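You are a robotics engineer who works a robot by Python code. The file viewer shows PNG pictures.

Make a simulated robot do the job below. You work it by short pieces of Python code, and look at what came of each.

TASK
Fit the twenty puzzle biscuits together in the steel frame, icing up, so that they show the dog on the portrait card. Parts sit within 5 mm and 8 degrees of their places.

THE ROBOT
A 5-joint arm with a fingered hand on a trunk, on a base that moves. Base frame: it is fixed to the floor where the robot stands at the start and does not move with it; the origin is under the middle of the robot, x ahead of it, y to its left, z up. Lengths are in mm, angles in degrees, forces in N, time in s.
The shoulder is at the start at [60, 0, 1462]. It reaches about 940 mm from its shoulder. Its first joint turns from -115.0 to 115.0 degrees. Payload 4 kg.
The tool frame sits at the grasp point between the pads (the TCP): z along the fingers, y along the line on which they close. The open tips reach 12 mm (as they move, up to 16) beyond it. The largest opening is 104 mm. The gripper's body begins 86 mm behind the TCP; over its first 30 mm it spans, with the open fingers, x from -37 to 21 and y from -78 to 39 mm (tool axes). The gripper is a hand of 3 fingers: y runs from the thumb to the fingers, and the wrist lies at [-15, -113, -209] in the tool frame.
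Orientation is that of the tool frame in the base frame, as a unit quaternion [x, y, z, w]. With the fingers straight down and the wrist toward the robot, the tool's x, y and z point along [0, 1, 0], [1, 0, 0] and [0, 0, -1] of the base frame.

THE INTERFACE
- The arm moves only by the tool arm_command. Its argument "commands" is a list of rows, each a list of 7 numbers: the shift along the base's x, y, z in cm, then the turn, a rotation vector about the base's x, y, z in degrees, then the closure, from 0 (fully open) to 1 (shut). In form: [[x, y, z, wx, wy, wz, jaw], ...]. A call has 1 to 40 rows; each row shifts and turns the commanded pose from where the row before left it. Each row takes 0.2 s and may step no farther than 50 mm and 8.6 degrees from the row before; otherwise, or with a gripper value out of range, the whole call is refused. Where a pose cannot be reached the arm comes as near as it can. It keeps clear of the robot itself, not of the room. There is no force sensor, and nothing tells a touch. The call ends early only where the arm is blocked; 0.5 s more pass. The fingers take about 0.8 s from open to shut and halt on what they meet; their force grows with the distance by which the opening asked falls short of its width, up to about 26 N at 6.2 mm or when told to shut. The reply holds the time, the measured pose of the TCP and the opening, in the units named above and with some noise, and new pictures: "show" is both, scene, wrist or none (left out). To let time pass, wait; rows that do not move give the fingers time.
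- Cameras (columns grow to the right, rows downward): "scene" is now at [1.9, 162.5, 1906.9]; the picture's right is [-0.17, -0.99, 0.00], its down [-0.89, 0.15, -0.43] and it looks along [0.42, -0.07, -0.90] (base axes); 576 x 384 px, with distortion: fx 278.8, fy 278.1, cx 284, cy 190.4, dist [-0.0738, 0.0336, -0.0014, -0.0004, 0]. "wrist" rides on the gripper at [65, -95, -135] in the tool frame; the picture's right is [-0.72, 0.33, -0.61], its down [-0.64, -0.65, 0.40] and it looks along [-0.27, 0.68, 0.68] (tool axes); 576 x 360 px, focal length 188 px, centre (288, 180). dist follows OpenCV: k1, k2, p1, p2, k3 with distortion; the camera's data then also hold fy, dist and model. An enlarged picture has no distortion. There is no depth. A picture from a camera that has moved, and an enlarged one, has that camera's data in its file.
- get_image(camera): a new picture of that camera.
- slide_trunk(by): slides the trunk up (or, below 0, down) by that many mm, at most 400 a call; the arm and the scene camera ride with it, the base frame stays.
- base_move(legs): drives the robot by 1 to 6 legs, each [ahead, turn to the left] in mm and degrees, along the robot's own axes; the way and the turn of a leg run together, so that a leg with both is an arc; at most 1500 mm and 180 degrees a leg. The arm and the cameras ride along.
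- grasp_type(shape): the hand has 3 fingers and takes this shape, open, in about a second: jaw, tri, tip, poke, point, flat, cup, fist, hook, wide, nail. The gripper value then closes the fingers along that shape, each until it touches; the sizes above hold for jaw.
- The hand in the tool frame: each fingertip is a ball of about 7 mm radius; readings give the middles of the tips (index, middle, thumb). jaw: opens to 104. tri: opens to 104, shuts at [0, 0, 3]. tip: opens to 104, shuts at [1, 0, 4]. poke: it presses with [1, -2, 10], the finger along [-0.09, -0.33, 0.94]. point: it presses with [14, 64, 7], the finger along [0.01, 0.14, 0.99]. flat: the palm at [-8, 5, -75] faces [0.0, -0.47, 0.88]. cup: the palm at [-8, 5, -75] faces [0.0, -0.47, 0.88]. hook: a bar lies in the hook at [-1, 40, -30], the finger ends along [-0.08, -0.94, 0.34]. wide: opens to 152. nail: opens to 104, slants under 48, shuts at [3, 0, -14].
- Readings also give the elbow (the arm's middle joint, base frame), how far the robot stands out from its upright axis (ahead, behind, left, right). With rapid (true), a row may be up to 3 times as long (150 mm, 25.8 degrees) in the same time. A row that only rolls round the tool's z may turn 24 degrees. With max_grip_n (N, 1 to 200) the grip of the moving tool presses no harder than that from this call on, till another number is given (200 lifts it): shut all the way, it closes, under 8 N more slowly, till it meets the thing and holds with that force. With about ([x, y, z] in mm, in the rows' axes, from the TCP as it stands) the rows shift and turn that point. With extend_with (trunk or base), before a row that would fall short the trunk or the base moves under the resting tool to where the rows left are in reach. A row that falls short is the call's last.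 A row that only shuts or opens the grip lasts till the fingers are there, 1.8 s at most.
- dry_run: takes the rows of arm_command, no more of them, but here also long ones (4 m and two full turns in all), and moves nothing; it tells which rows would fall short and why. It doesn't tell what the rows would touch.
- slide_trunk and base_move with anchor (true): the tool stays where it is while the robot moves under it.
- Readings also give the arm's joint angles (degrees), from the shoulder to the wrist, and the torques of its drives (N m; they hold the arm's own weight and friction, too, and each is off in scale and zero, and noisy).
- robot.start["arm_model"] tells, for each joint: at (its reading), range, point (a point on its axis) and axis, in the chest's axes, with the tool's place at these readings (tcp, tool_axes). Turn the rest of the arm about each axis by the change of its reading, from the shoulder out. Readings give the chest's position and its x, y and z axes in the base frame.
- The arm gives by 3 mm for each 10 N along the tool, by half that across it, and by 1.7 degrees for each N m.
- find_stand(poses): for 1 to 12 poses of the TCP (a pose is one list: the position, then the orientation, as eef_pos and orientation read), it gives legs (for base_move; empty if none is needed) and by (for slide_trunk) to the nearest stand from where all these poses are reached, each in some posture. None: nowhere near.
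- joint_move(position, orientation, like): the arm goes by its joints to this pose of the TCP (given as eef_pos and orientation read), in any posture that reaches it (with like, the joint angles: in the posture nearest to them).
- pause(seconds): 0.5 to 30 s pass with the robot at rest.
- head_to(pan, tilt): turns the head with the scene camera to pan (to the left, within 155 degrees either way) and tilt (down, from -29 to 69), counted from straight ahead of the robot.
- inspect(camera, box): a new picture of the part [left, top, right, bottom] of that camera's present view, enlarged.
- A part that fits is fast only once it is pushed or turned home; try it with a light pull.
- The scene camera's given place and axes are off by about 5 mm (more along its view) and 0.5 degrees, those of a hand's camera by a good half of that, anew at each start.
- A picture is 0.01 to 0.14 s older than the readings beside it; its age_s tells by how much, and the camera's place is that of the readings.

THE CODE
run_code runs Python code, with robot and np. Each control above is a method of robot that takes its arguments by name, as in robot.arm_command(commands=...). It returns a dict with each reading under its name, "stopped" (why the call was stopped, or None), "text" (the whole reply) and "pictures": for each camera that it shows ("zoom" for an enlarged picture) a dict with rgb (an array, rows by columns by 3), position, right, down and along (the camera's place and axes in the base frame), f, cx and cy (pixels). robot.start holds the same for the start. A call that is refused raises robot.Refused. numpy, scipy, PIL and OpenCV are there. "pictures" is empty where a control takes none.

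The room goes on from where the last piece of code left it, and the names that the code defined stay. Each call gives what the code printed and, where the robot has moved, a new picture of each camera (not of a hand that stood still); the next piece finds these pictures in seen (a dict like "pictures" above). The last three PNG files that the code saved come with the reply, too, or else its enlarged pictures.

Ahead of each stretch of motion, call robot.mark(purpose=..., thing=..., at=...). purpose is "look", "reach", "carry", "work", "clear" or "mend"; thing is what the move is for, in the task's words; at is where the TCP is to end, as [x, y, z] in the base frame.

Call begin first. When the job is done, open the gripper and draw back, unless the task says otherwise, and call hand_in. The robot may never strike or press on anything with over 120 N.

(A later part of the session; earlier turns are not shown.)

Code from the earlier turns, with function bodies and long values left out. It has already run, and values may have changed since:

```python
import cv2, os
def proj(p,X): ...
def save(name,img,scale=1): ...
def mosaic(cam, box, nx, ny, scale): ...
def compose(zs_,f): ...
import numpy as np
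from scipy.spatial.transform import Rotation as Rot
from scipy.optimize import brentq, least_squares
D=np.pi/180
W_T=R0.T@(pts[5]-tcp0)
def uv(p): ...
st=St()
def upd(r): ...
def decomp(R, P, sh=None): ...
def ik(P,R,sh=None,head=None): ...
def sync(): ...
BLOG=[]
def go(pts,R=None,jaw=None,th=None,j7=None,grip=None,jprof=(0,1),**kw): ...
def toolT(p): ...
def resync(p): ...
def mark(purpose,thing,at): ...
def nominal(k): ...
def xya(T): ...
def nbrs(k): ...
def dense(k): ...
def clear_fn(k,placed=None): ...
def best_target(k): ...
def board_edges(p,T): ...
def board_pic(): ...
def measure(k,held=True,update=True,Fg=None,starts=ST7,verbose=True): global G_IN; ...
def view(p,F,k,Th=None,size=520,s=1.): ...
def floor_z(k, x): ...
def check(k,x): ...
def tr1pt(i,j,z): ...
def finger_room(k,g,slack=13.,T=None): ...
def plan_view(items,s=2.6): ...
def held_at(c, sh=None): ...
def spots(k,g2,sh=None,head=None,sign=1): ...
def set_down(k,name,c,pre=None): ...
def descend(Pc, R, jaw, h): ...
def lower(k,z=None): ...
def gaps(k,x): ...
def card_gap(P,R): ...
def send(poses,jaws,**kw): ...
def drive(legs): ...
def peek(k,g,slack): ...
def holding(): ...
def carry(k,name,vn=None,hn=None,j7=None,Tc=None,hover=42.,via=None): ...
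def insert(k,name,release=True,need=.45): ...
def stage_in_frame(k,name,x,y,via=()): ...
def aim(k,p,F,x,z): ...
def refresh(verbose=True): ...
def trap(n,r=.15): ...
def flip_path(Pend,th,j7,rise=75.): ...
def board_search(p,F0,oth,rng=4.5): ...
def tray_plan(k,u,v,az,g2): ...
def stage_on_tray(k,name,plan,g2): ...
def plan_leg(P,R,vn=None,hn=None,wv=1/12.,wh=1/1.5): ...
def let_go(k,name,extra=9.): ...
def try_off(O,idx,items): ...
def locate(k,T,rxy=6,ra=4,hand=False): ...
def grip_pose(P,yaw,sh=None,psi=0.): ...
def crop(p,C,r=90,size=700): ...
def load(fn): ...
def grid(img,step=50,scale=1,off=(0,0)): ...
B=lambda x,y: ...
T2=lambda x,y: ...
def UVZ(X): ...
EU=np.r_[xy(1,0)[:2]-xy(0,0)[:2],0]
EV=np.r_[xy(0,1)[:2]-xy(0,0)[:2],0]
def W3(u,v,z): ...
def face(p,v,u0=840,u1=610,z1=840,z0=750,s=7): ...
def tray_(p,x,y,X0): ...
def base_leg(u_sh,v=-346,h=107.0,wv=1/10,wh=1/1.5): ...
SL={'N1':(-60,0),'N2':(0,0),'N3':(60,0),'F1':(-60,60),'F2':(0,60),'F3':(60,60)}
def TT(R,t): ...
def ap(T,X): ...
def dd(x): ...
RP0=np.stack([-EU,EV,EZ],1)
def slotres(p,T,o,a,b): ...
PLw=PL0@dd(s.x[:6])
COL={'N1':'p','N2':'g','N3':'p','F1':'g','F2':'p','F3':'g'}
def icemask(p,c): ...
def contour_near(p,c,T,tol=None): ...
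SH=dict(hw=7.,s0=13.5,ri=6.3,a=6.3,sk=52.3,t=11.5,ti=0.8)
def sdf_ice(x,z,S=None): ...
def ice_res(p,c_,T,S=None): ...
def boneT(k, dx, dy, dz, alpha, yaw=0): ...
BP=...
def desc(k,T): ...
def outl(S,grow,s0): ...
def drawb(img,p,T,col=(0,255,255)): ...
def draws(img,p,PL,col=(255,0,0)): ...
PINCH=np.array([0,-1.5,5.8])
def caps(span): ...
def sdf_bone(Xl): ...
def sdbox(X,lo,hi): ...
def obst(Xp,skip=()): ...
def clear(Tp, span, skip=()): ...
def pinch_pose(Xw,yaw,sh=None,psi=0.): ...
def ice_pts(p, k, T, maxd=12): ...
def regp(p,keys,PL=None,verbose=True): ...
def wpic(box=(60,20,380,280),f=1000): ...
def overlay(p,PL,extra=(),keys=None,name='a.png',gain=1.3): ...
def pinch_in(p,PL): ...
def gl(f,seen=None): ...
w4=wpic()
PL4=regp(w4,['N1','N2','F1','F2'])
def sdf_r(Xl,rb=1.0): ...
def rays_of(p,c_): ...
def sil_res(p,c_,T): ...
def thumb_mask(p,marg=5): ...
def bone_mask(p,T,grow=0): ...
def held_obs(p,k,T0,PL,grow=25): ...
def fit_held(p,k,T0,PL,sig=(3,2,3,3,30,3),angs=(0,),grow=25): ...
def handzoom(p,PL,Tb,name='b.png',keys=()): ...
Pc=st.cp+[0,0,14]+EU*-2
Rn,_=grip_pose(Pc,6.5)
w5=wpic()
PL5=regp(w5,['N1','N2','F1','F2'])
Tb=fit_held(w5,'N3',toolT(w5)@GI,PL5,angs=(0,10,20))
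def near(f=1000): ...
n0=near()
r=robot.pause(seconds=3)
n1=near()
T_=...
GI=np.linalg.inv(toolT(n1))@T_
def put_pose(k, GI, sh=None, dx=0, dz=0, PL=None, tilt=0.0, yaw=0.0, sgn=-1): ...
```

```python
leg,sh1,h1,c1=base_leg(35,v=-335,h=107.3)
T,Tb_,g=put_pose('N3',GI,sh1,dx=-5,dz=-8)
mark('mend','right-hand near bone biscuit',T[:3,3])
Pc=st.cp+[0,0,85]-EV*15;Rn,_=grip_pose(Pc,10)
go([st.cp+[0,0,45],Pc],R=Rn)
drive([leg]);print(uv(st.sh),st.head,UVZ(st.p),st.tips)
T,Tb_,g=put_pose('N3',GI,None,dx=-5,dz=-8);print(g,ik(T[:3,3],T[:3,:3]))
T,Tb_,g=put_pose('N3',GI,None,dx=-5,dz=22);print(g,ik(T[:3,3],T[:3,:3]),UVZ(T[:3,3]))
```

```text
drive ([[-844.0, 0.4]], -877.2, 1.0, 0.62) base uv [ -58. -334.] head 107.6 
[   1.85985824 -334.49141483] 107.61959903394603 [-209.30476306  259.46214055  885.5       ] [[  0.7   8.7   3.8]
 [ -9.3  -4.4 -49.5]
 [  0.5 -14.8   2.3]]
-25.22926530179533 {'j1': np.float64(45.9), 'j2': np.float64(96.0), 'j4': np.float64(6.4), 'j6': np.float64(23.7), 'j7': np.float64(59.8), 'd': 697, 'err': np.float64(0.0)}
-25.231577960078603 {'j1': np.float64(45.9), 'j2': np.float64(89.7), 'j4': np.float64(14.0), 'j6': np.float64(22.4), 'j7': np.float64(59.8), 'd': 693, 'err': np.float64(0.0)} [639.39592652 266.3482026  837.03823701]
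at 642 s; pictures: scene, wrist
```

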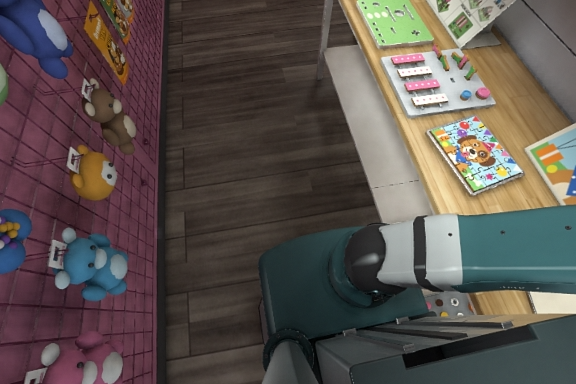

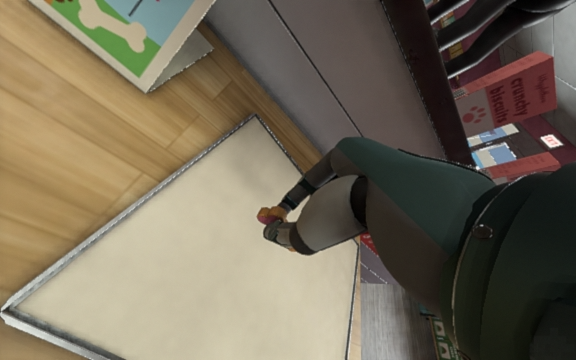

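```python
shl=st.sh-[0,0,115]
for dz in (-10,25):
    T,Tb_,g=put_pose('N3',GI,shl,dx=-5,dz=dz);print(g,ik(T[:3,3],T[:3,:3],shl),UVZ(ap(T,W_T)[0]))
T,Tb_,g=put_pose('N3',GI,shl,dx=-5,dz=25)
Pup=T[:3,3]+[0,0,115]
mark('mend','right-hand near bone biscuit',T[:3,3])
go([W3(150,190,950),W3(450,215,960),Pup],R=T[:3,:3],vmax=38.)
print(UVZ(st.p),UVZ(st.cp),st.q,st.tips)
w6=wpic();PL6=regp(w6,['N1','N2','F1','F2','F3']);Tb=fit_held(w6,'N3',toolT(w6)@GI,PL6,angs=(0,10));desc('N3',np.linalg.inv(PL6)@Tb);handzoom(w6,PL6,Tb);overlay(w6,PL6,[Tb],['N1','N2','F1','F2','F3'])
```

```text
-25.229111094003507 {'j1': np.float64(45.9), 'j2': np.float64(79.9), 'j4': np.float64(19.7), 'j6': np.float64(26.5), 'j7': np.float64(59.8), 'd': 688, 'err': np.float64(0.0)} [481.37094147 158.4753708  947.58397203]
-25.231809178624825 {'j1': np.float64(45.9), 'j2': np.float64(77.5), 'j4': np.float64(18.6), 'j6': np.float64(29.9), 'j7': np.float64(59.8), 'd': 689, 'err': np.float64(0.0)} [481.47697029 158.60853117 982.59072358]
[637.39524773 268.06805206 954.7       ] [639.40444095 266.35961465 955.03817882] [46.1 70.7  0.  32.5  0.  22.8 62.3] [[  0.7   8.7   3.8]
 [ -9.3  -4.4 -49.5]
 [  0.5 -14.8   2.3]]
plate shift [-1.48  0.03  0.74  0.25  0.01 -0.05] {'N1': 239, 'N2': 398, 'F1': 241, 'F2': 48} med 0.35
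held fit 209 250 [ 1.3 -0.7  1.1 -0.4  1.1  0.7] med 0.64
N3 foot [  4.7  -1.3 142.3] head [-15.3   1.  190.2] incl -22.7 normal yaw -1.1 tilt -2.4
at 649 s; pictures: scene, wrist, b.png, a.png
```

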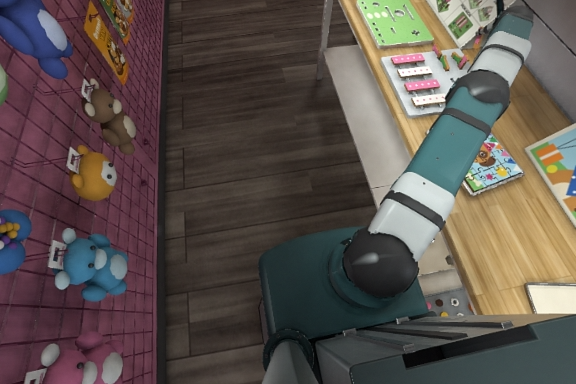

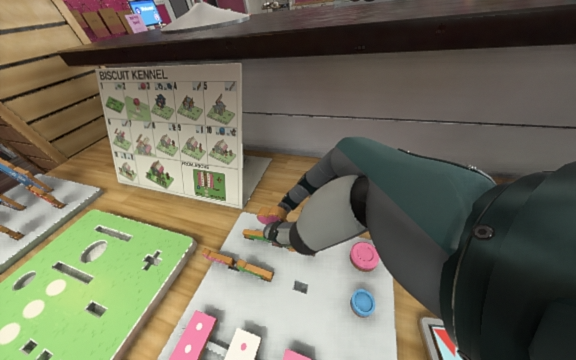

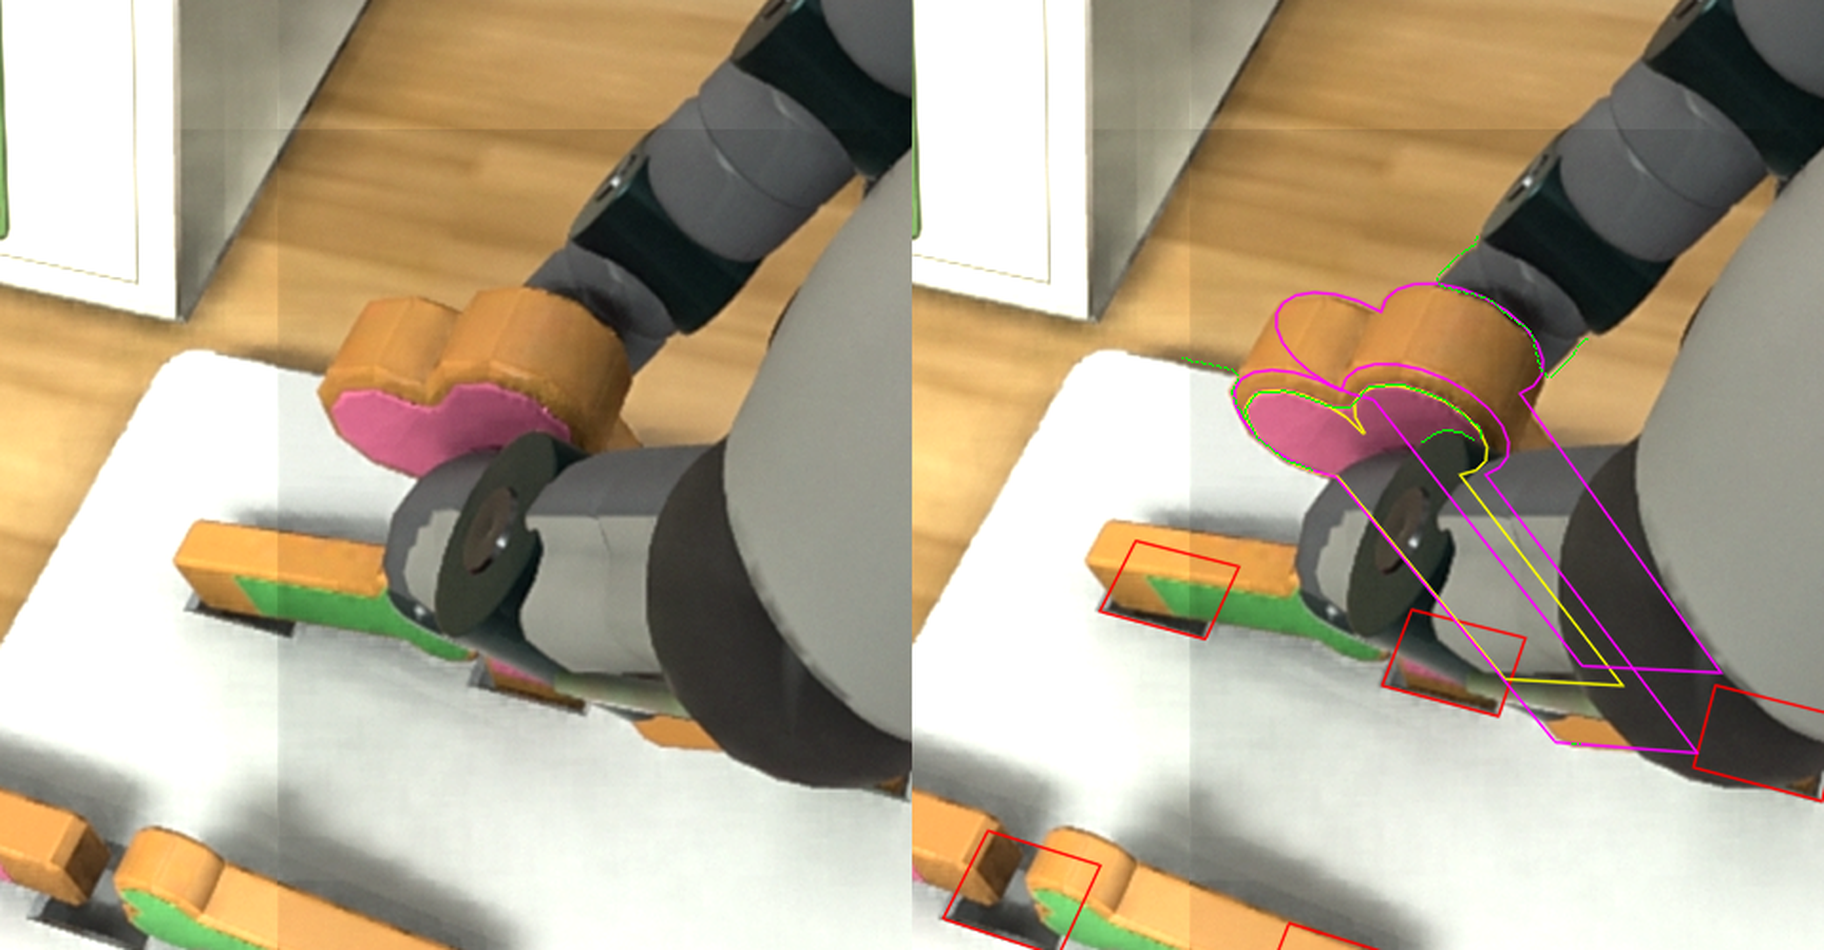

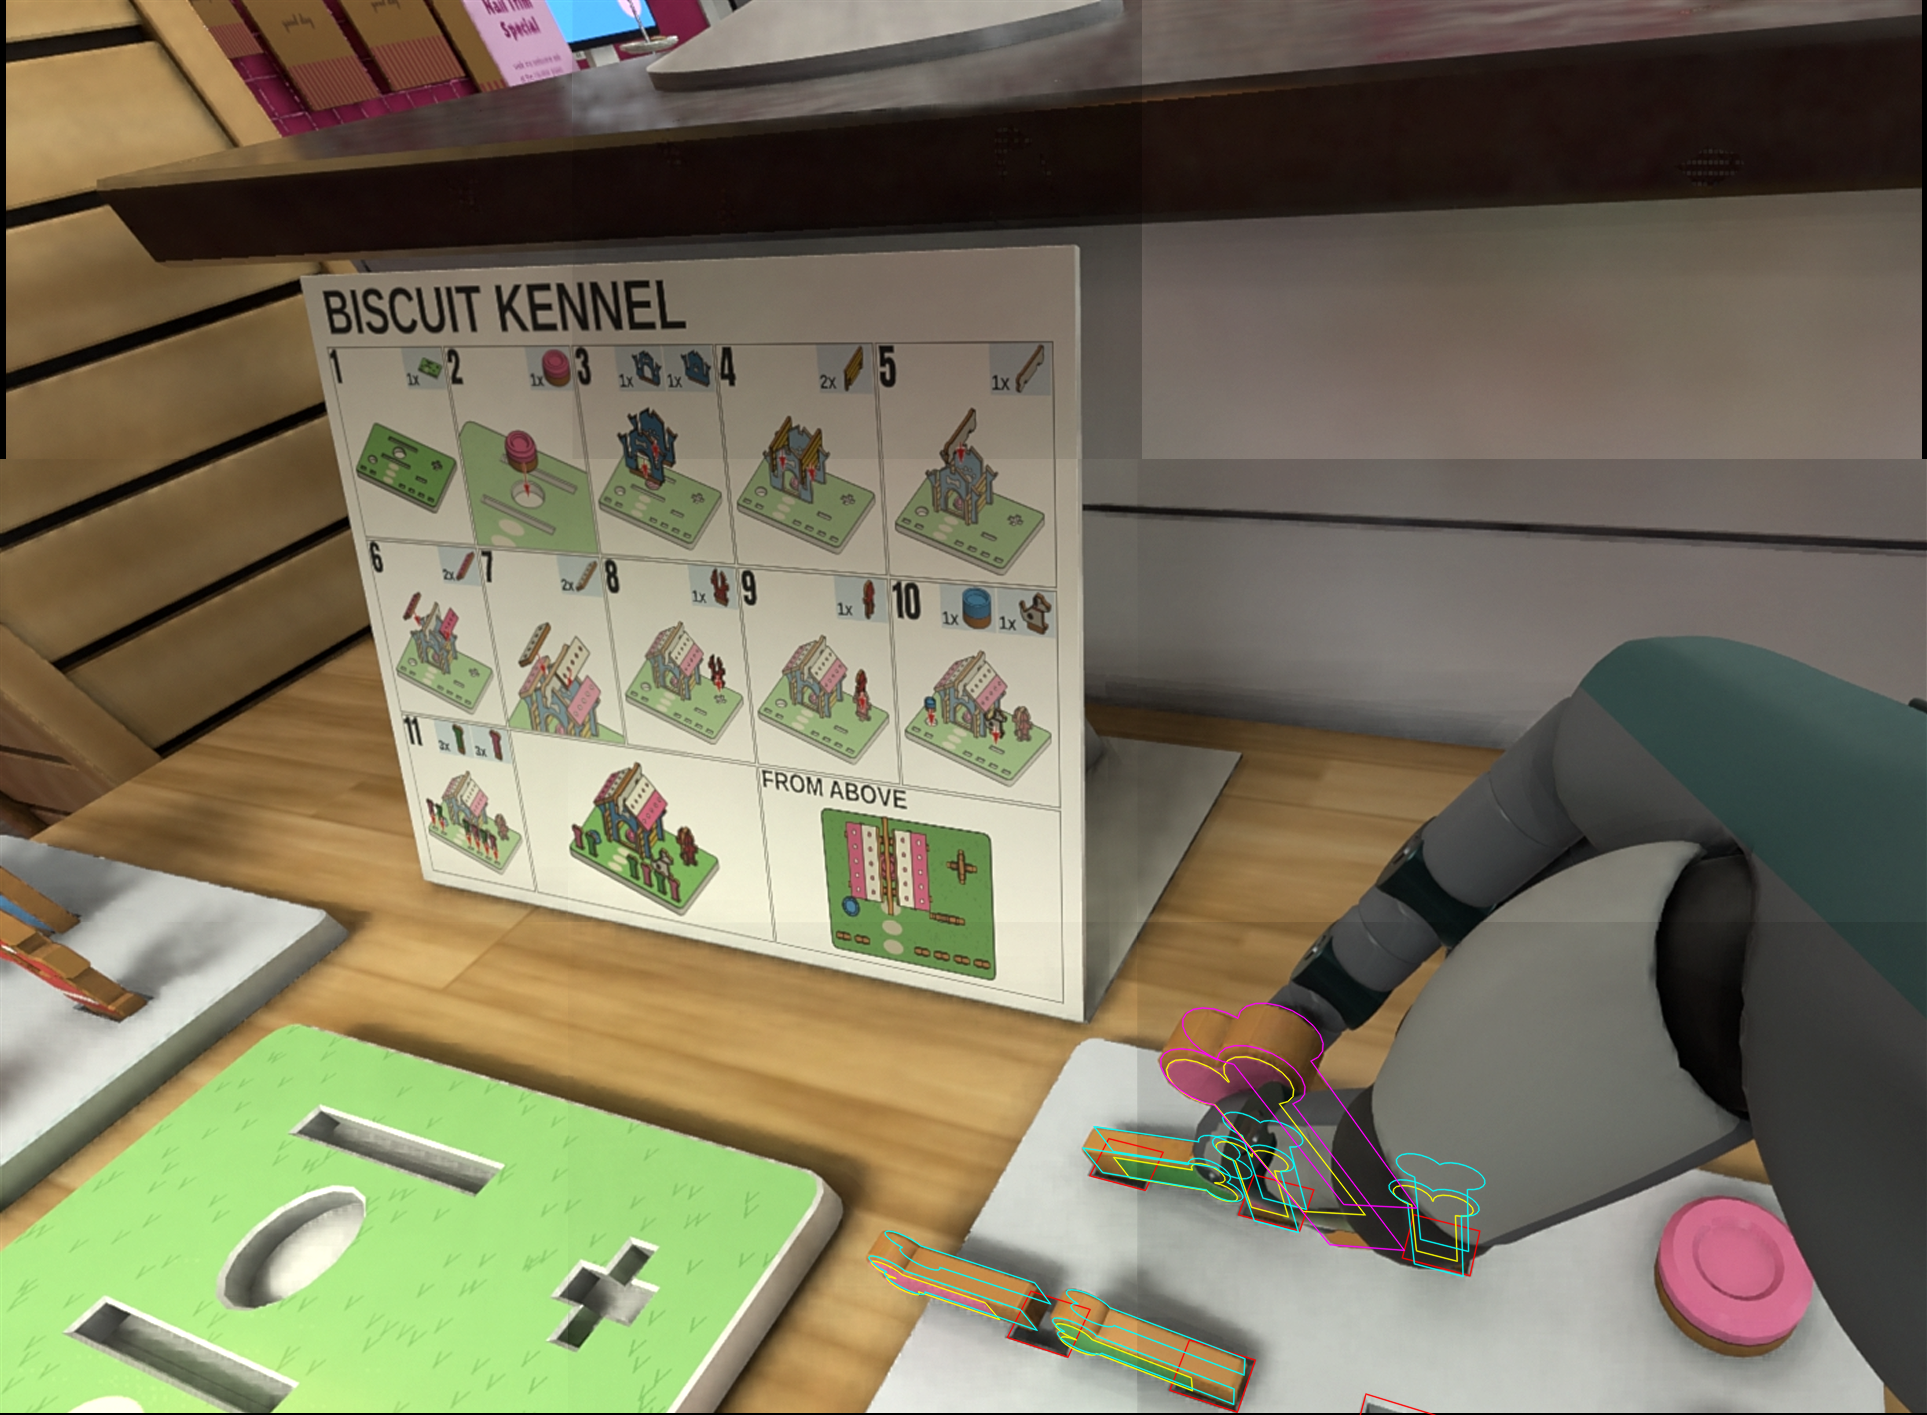

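```python
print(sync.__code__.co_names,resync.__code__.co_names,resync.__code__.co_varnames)
cp0=st.cp.copy();cR0=st.cR.copy();sh0=st.sh.copy()
r=robot.slide_trunk(by=-115);upd(r);print(r['stopped'],st.sh-sh0)
st.cp=cp0+(st.sh-sh0)*[0,0,1];st.cR=cR0
print(UVZ(st.p),UVZ(st.cp),st.q)
def look(k,GI,keys=None,box=(90,100,400,320),angs=(0,),sig=(1.,1.,1.,2,30,2)):
    keys=keys or [j for j in BP if j!=k]
    p=wpic(box);PL=regp(p,keys);Tb=fit_held(p,k,toolT(p)@GI,PL,angs=angs,sig=sig);Tr=np.linalg.inv(PL)@Tb;desc(k,Tr)
    c=ap(Tr,[[-8.5,0,0],[8.5,0,0]])-np.r_[SL[k],0];pin=pinch_in(p,PL)[:3,3]-np.r_[SL[k],0]
    print('corners',np.round(c,1).tolist(),'pinch',np.round(pin,1),'in bone',np.round(ap(np.linalg.inv(Tb)@toolT(p),PINCH)[0],1))
    handzoom(p,PL,Tb);overlay(p,PL,[Tb],keys,gain=1.1)
    return p,PL,Tr
w7,PL7,Tr=look('N3',GI)
```

```text
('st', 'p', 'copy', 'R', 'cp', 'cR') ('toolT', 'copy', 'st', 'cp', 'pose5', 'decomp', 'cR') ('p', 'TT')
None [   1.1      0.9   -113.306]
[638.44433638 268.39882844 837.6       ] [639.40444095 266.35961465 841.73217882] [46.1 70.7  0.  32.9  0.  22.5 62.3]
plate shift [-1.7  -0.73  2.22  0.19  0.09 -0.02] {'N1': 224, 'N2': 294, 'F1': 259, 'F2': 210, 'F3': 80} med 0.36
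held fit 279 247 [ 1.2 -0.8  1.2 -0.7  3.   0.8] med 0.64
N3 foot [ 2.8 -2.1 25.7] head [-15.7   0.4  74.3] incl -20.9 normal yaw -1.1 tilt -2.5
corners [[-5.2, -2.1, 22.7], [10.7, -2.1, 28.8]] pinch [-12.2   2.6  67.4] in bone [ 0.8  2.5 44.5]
at 651 s; pictures: scene, wrist, b.png, a.png
```

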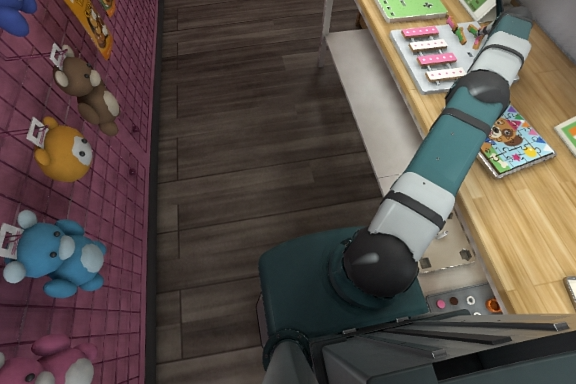

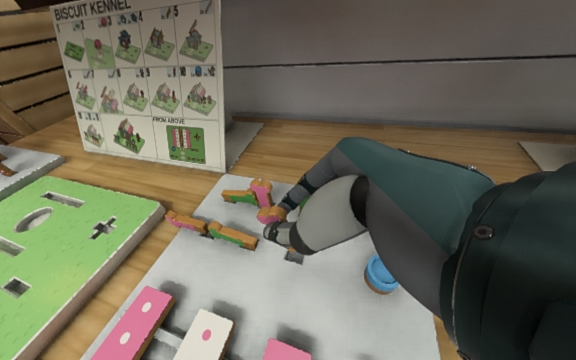

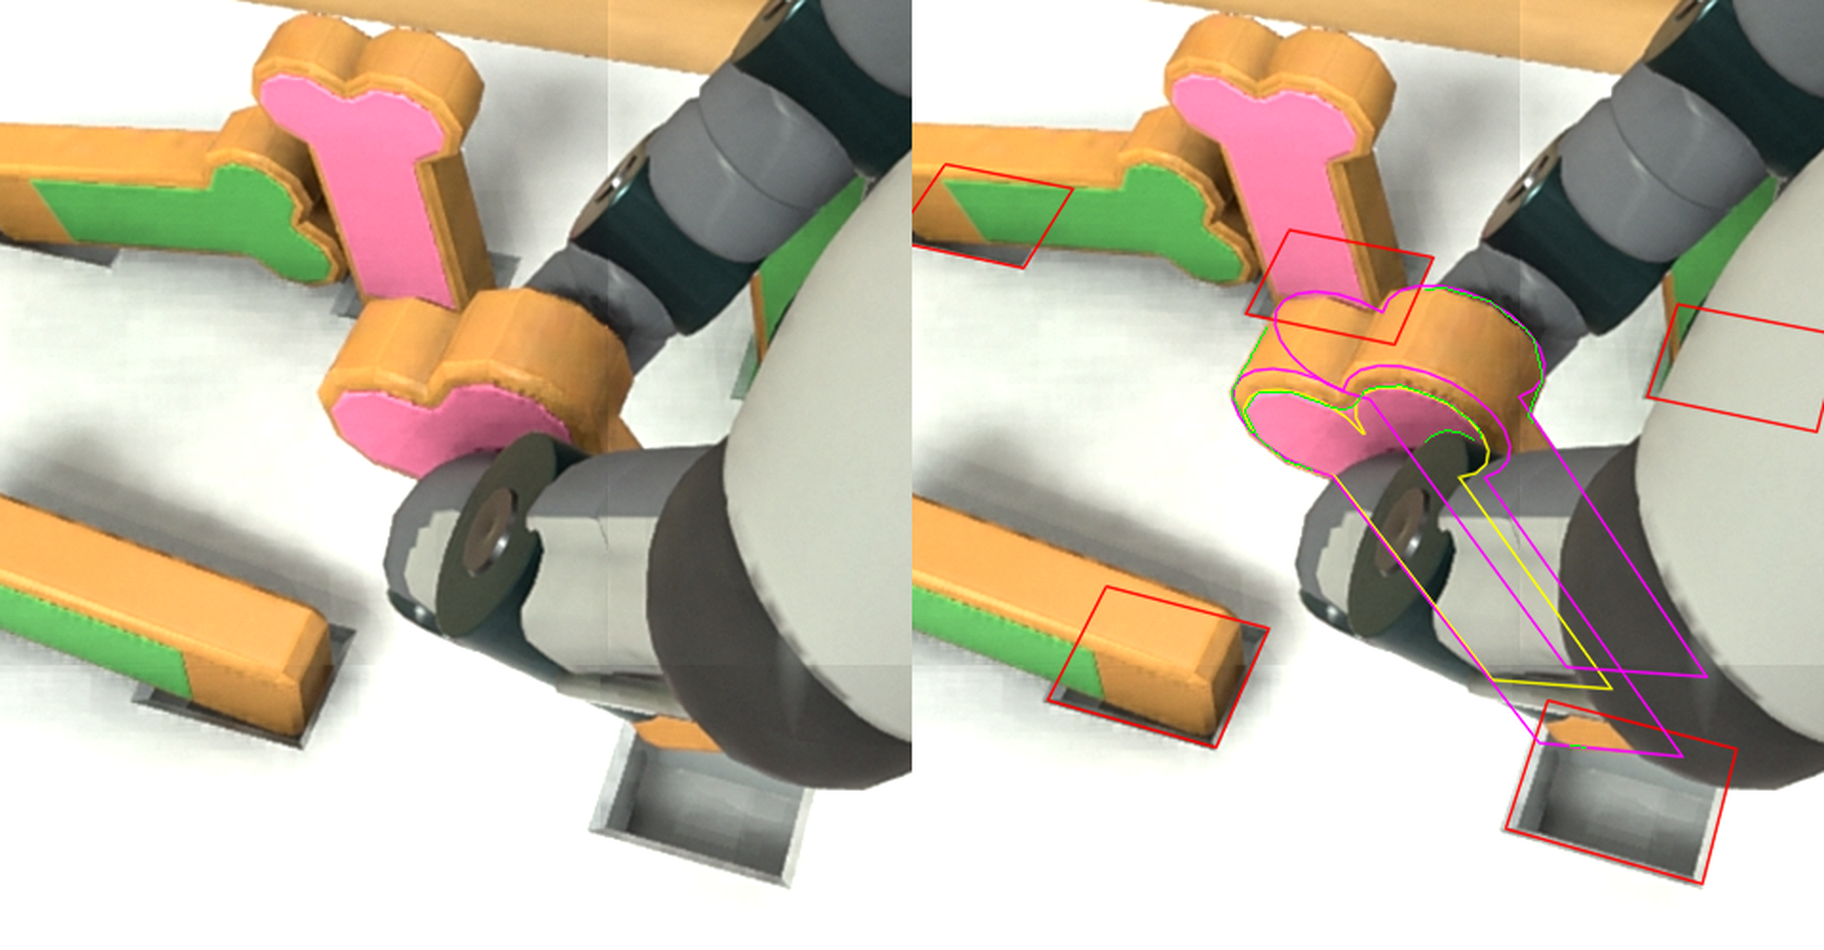

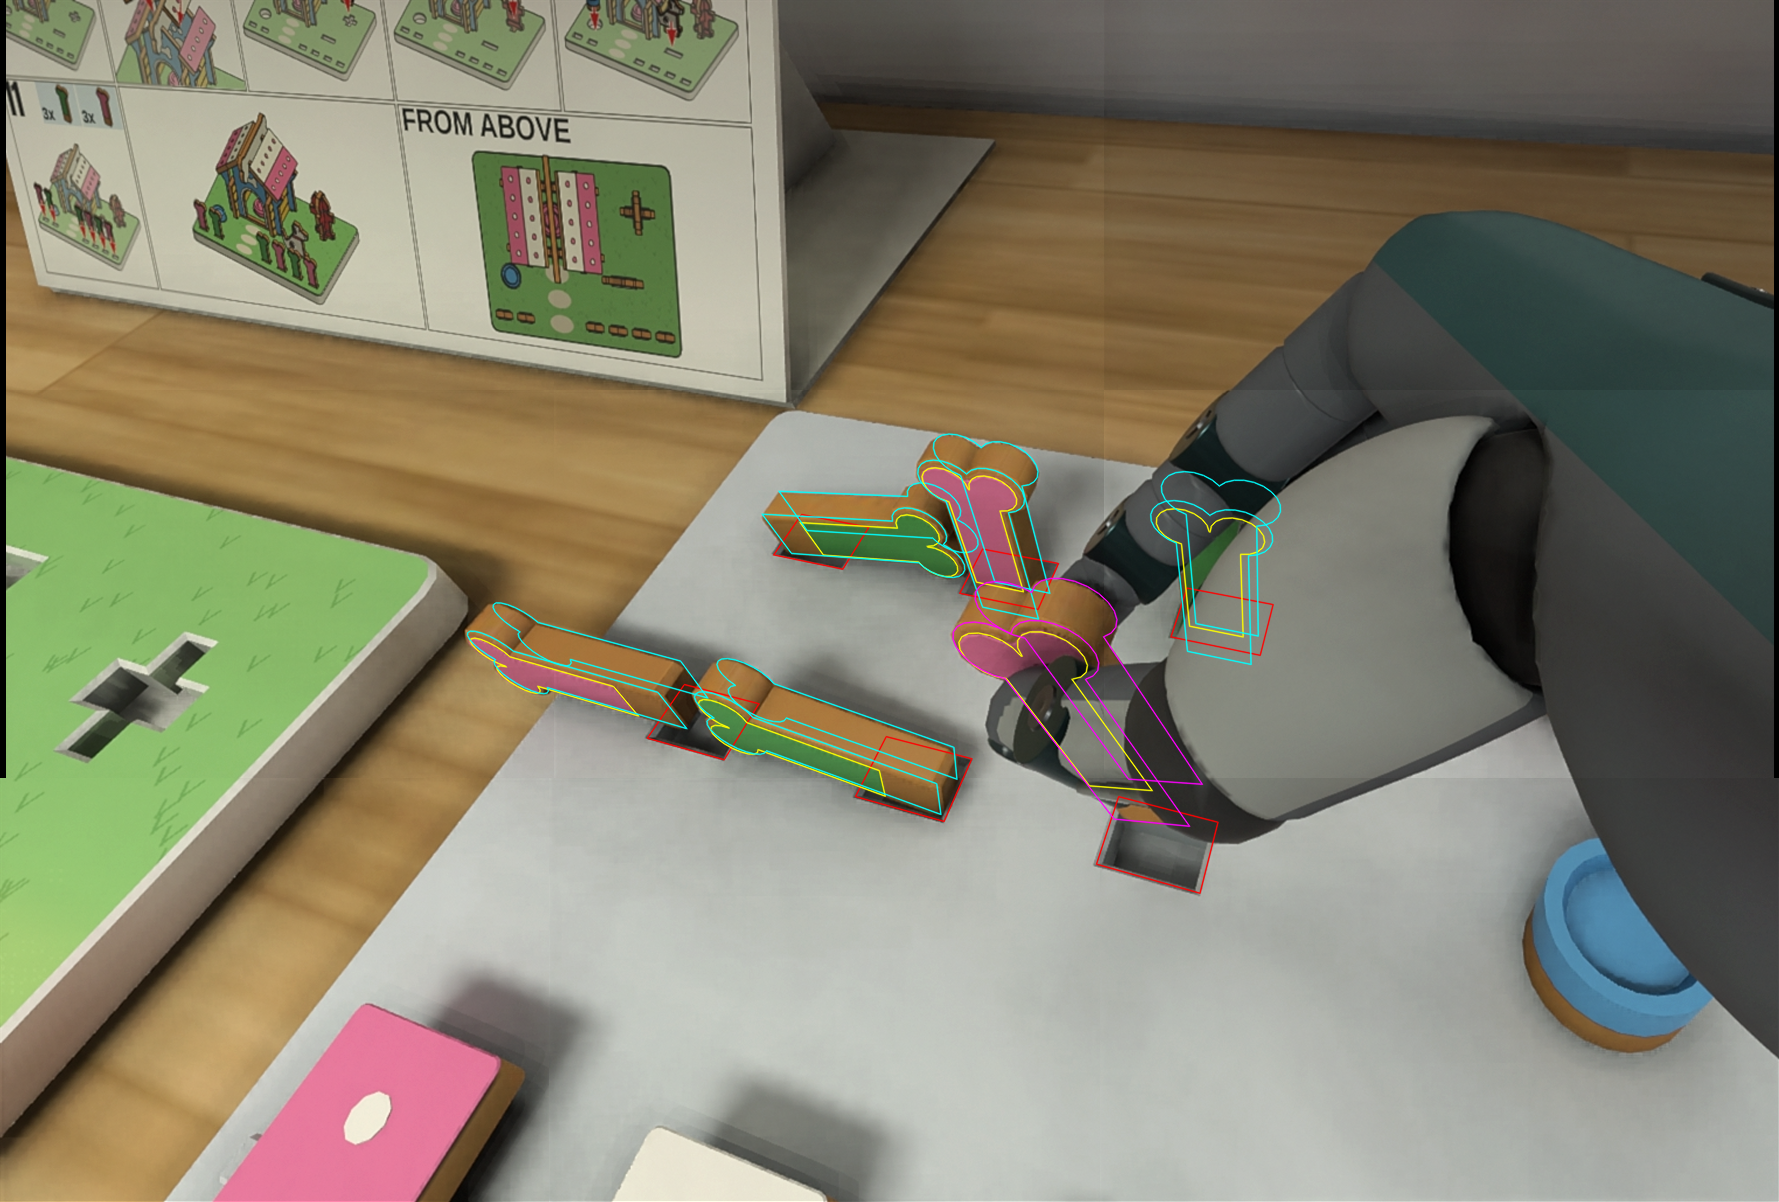

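```python
_ho=held_obs
def held_obs(p,k,T0,PL,grow=25):
    cs,ci=_ho(p,k,T0,PL,grow)
    # the foot that peeps out beside the thumb
    im=cv2.GaussianBlur(p['rgb'].astype(np.float32),(0,0),0.7)+2
    brown=((im[...,0]/im[...,2]>1.6)&(im[...,0]/im[...,1]>1.15)&(im[...,1]/im[...,2]>1.1)&(im[...,0]>45)).astype(np.uint8)
    q=proj(p,ap(T0,[[-8.5,-5,0],[8.5,-5,0],[8.5,-5,9],[-8.5,-5,9]]));roi=np.zeros_like(brown);cv2.fillPoly(roi,[np.round(q).astype(np.int32)],1);roi=cv2.dilate(roi,np.ones((25,25)))
    m=cv2.morphologyEx(brown&roi,cv2.MORPH_OPEN,np.ones((3,3)));g=cv2.GaussianBlur(m.astype(np.float32),(0,0),2)
    gy,gx=np.gradient(g);c2,_=cv2.findContours(m,cv2.RETR_EXTERNAL,cv2.CHAIN_APPROX_NONE);c2=[c[:,0] for c in c2 if cv2.contourArea(c)>80]
    if c2:
        c=np.vstack(c2);n=-np.c_[gx[c[:,1],c[:,0]],gy[c[:,1],c[:,0]]];n/=np.linalg.norm(n,axis=1)[:,None]+1e-9
        ok=(n@np.array([-.5,.87])>0.45)&(cv2.erode(roi,np.ones((5,5)))[c[:,1],c[:,0]]>0)
        cs=np.vstack([cs]+[c[ok]+0.5*n[ok]]*2)
    return cs,ci
Tb=fit_held(w7,'N3',toolT(w7)@GI,PL7,sig=(1,1,1,2,30,2));Tr=np.linalg.inv(PL7)@Tb;desc('N3',Tr)
GI=np.linalg.inv(toolT(w7))@Tb
def shift(dp,n=None,rot=None,**kw):
    # dp in plate axes; the hand keeps its closing line, its lean follows the arm's plane
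    Pc=st.cp+RP0@np.array(dp,float);R0=st.cR if rot is None else Rot.from_rotvec(RP0@np.array(rot,float)*D).as_matrix()@st.cR
    y=R0[:,1];f=lambda a:decomp(Rot.from_rotvec(y*a*D).as_matrix()@R0,Pc)[2]
    Rn=Rot.from_rotvec(y*brentq(f,-15,15)*D).as_matrix()@R0
    Pc=Pc+st.cR@PINCH-Rn@PINCH
    return go([Pc],R=Rn,n=n,**kw)
A=ap(Tr,[-8.5,0,0])[0]-np.r_[SL['N3'],0];print(A)
shift(np.array([-6.3,-0.3,2.5])-A,n=5)
w8,PL8,Tr=look('N3',GI)
```

```text
held fit 369 247 [ 2.2 -1.4  1.9 -0.4  1.   0.1] med 0.59
N3 foot [ 5.  -2.5 27.5] head [-15.2  -0.2  75.3] incl -23.0 normal yaw -1.7 tilt -2.0
[-2.80571575 -2.34733533 24.17341281]
plate shift [-1.69  0.62  2.03  0.23  0.06  0.01] {'N1': 245, 'N2': 222, 'F1': 292, 'F2': 235, 'F3': 156} med 0.35
held fit 339 248 [-0.1  0.1 -0.1 -0.1  0.1  0.1] med 0.59
N3 foot [ 1.4 -0.1  5.3] head [-18.8   2.2  53.1] incl -22.9 normal yaw -1.6 tilt -2.1
corners [[-6.5, -0.0, 2.0], [9.2, -0.2, 8.6]] pinch [-15.8   5.   45.3] in bone [-0.3  3.1 43.8]
at 652 s; pictures: scene, wrist, b.png, a.png
```

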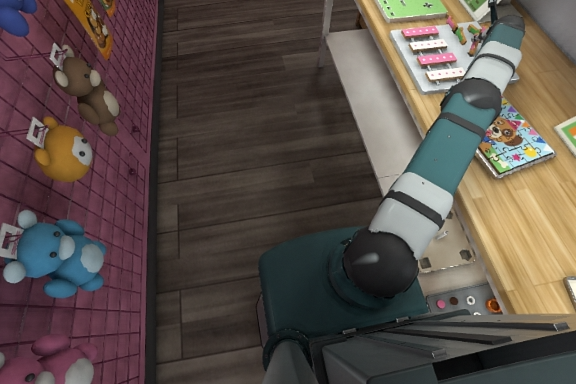

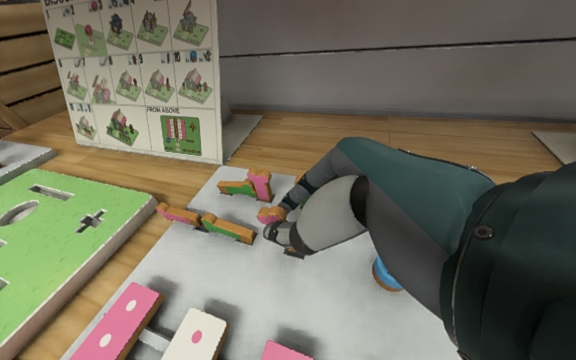

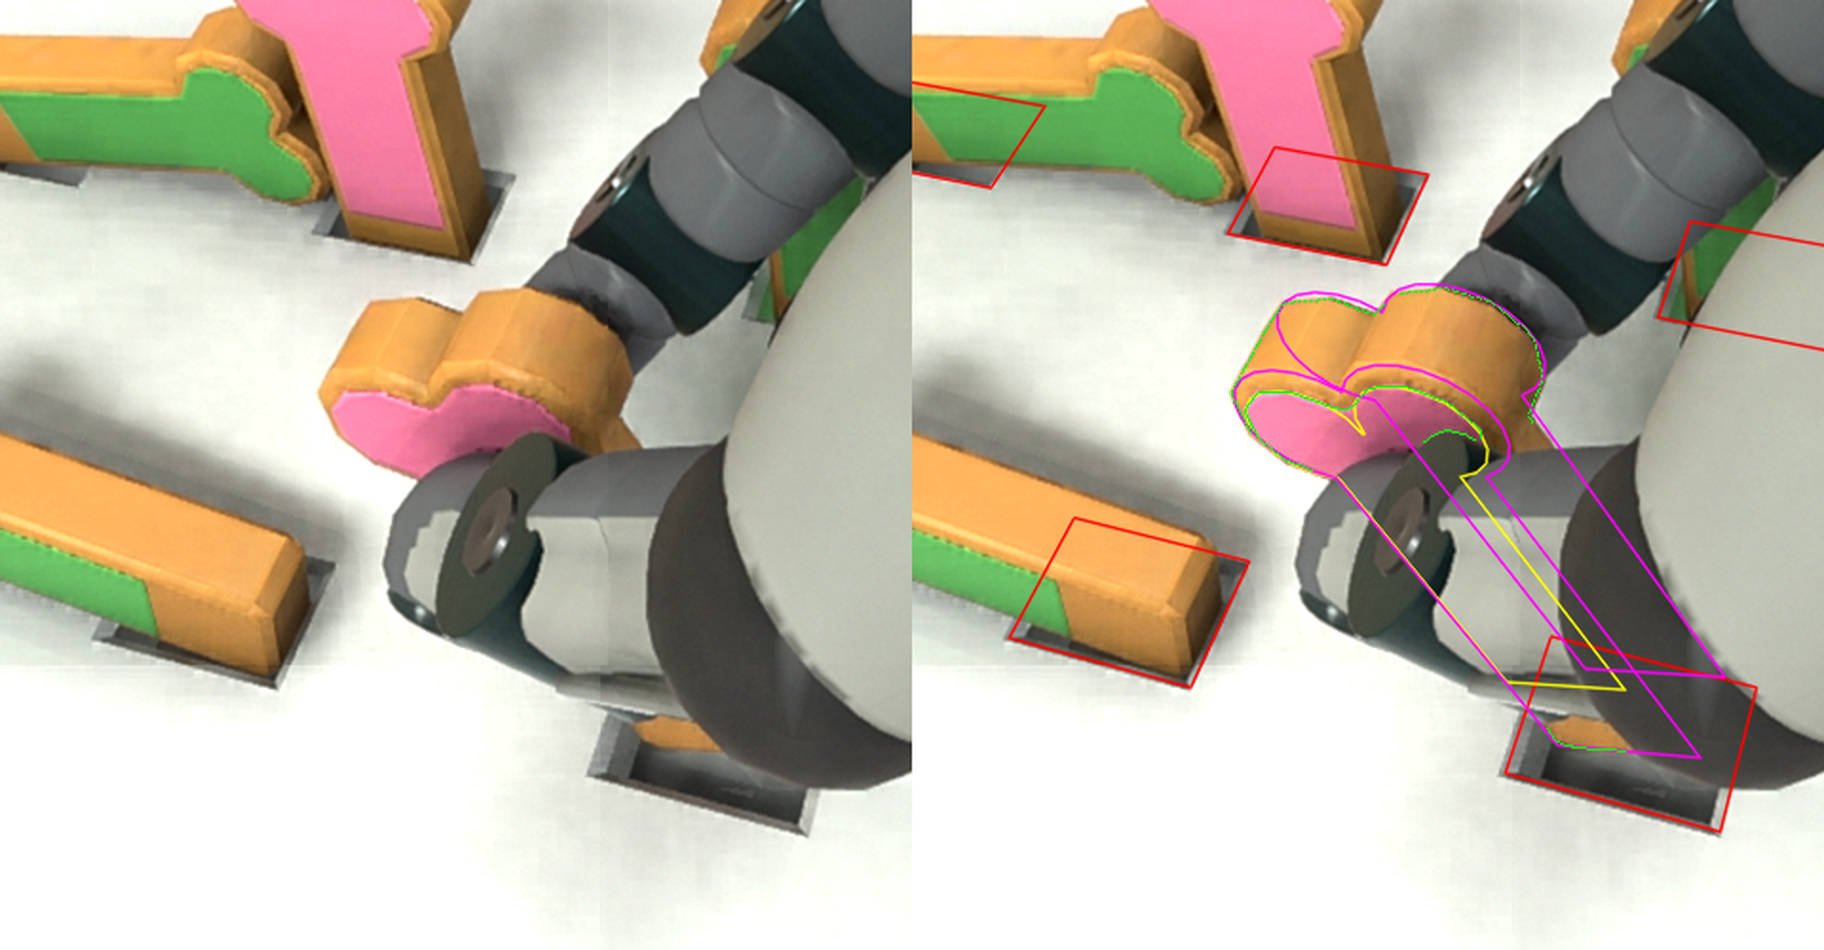

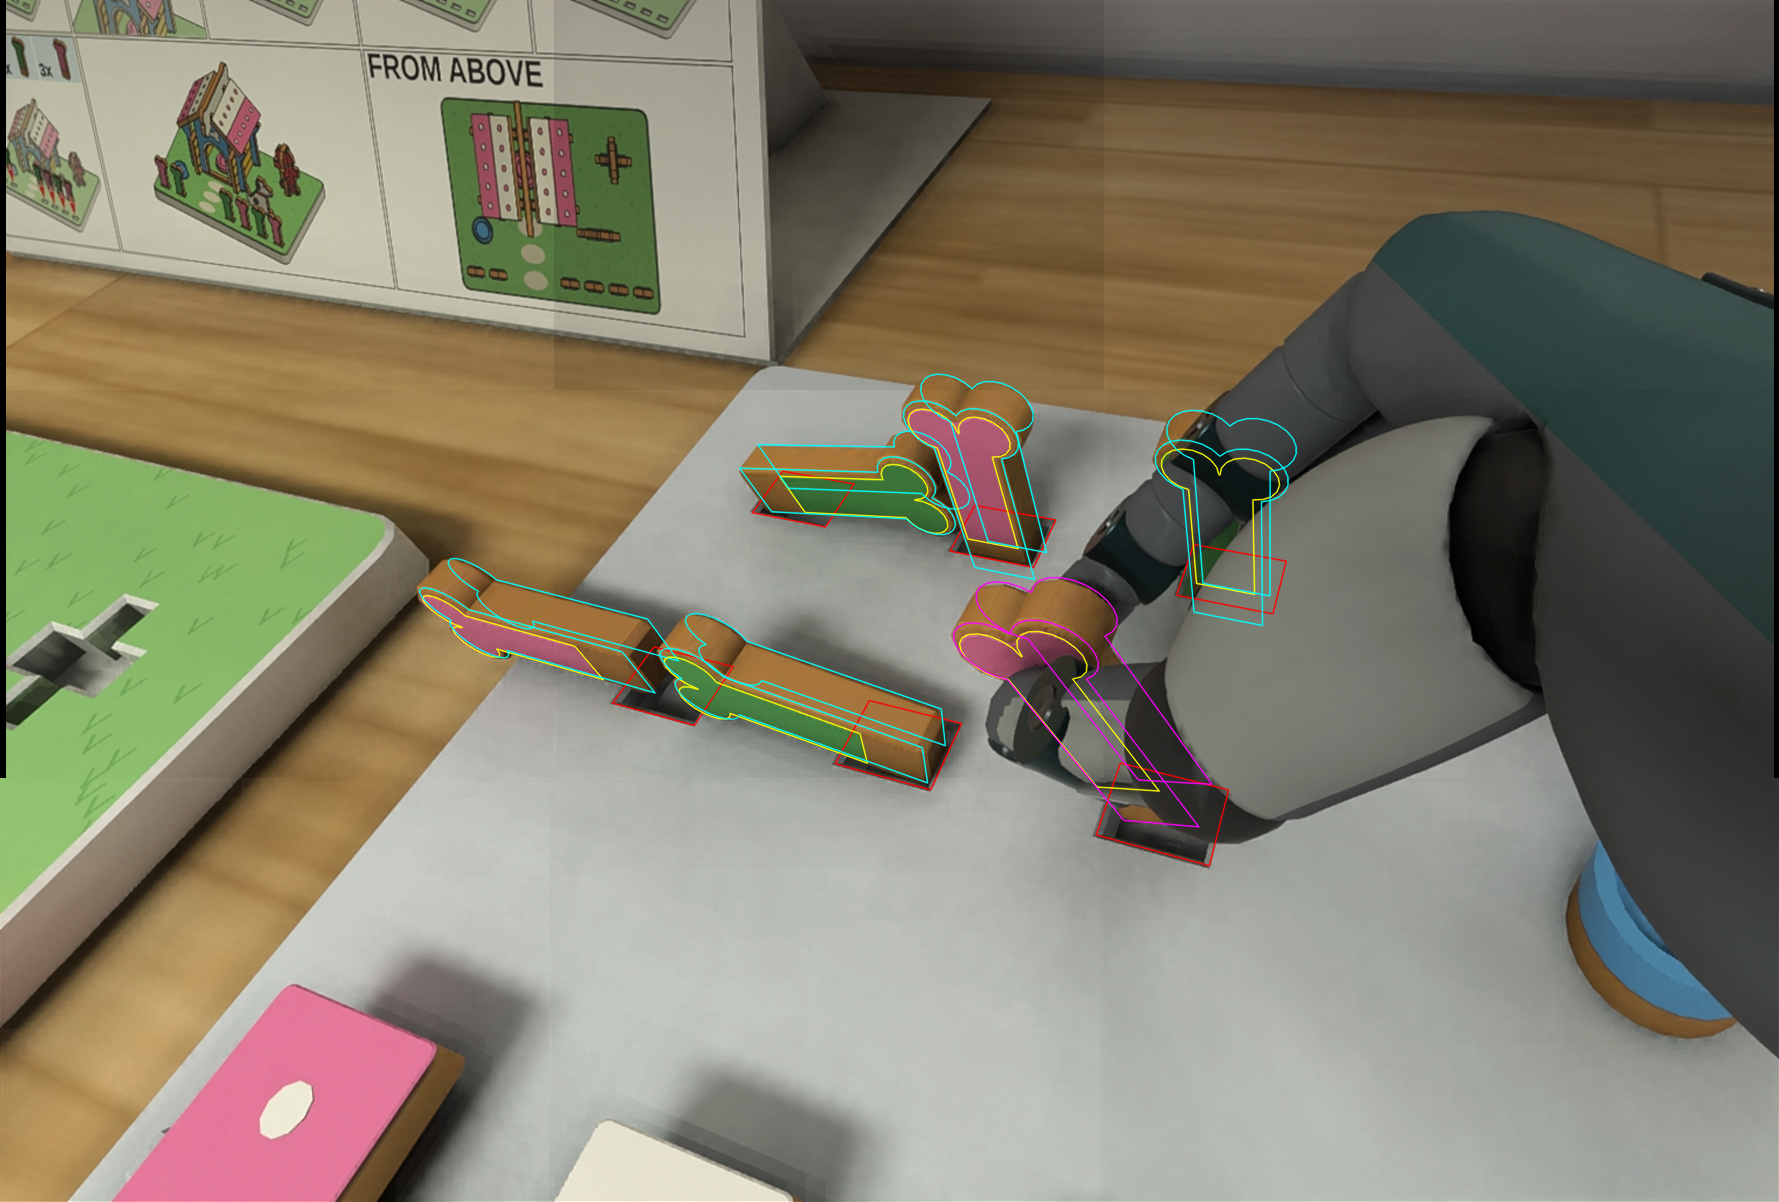

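```python
def shifts(dps,jaw=None):
    poses=[];R0=st.cR;y=R0[:,1]
    for dp in dps:
        Pc=st.cp+RP0@np.array(dp,float);f=lambda a:decomp(Rot.from_rotvec(y*a*D).as_matrix()@R0,Pc)[2]
        Rn=Rot.from_rotvec(y*brentq(f,-15,15)*D).as_matrix()@R0;poses.append((Pc+R0@PINCH-Rn@PINCH,Rn))
    return send(poses,[st.jaw]*len(poses) if jaw is None else jaw)
print(st.jaw)
GI=np.linalg.inv(toolT(w8))@PL8@Tr
shifts([(0.4,-.2,-2.5),(1,-.4,-5.5),(2.2,-.6,-8),(4.5,-.8,-9.7),(7,-.9,-10.5)])
w9,PL9,Tr=look('N3',GI,angs=(0,8));print(st.tips)
```

```text
1.0
plate shift [-2.4   0.15  0.69  0.16  0.08  0.07] {'N1': 255, 'N2': 232, 'F1': 209, 'F2': 245, 'F3': 371} med 0.36
held fit 281 232 [-1.1  1.1 -0.4 -0.1  8.9  1.2] med 0.67
N3 foot [ 0.4  0.8 -8.2] head [-12.6   3.2  42.1] incl -14.5 normal yaw -0.6 tilt -2.6
corners [[-7.8, 0.8, -10.3], [8.6, 0.8, -6.1]] pinch [-9.2  4.9 35. ] in bone [ 1.5  2.  44.4]
[[  0.7   8.7   3.8]
 [ -9.3  -4.4 -49.5]
 [  1.4 -13.5   4.1]]
at 654 s; pictures: scene, wrist, b.png, a.png
```

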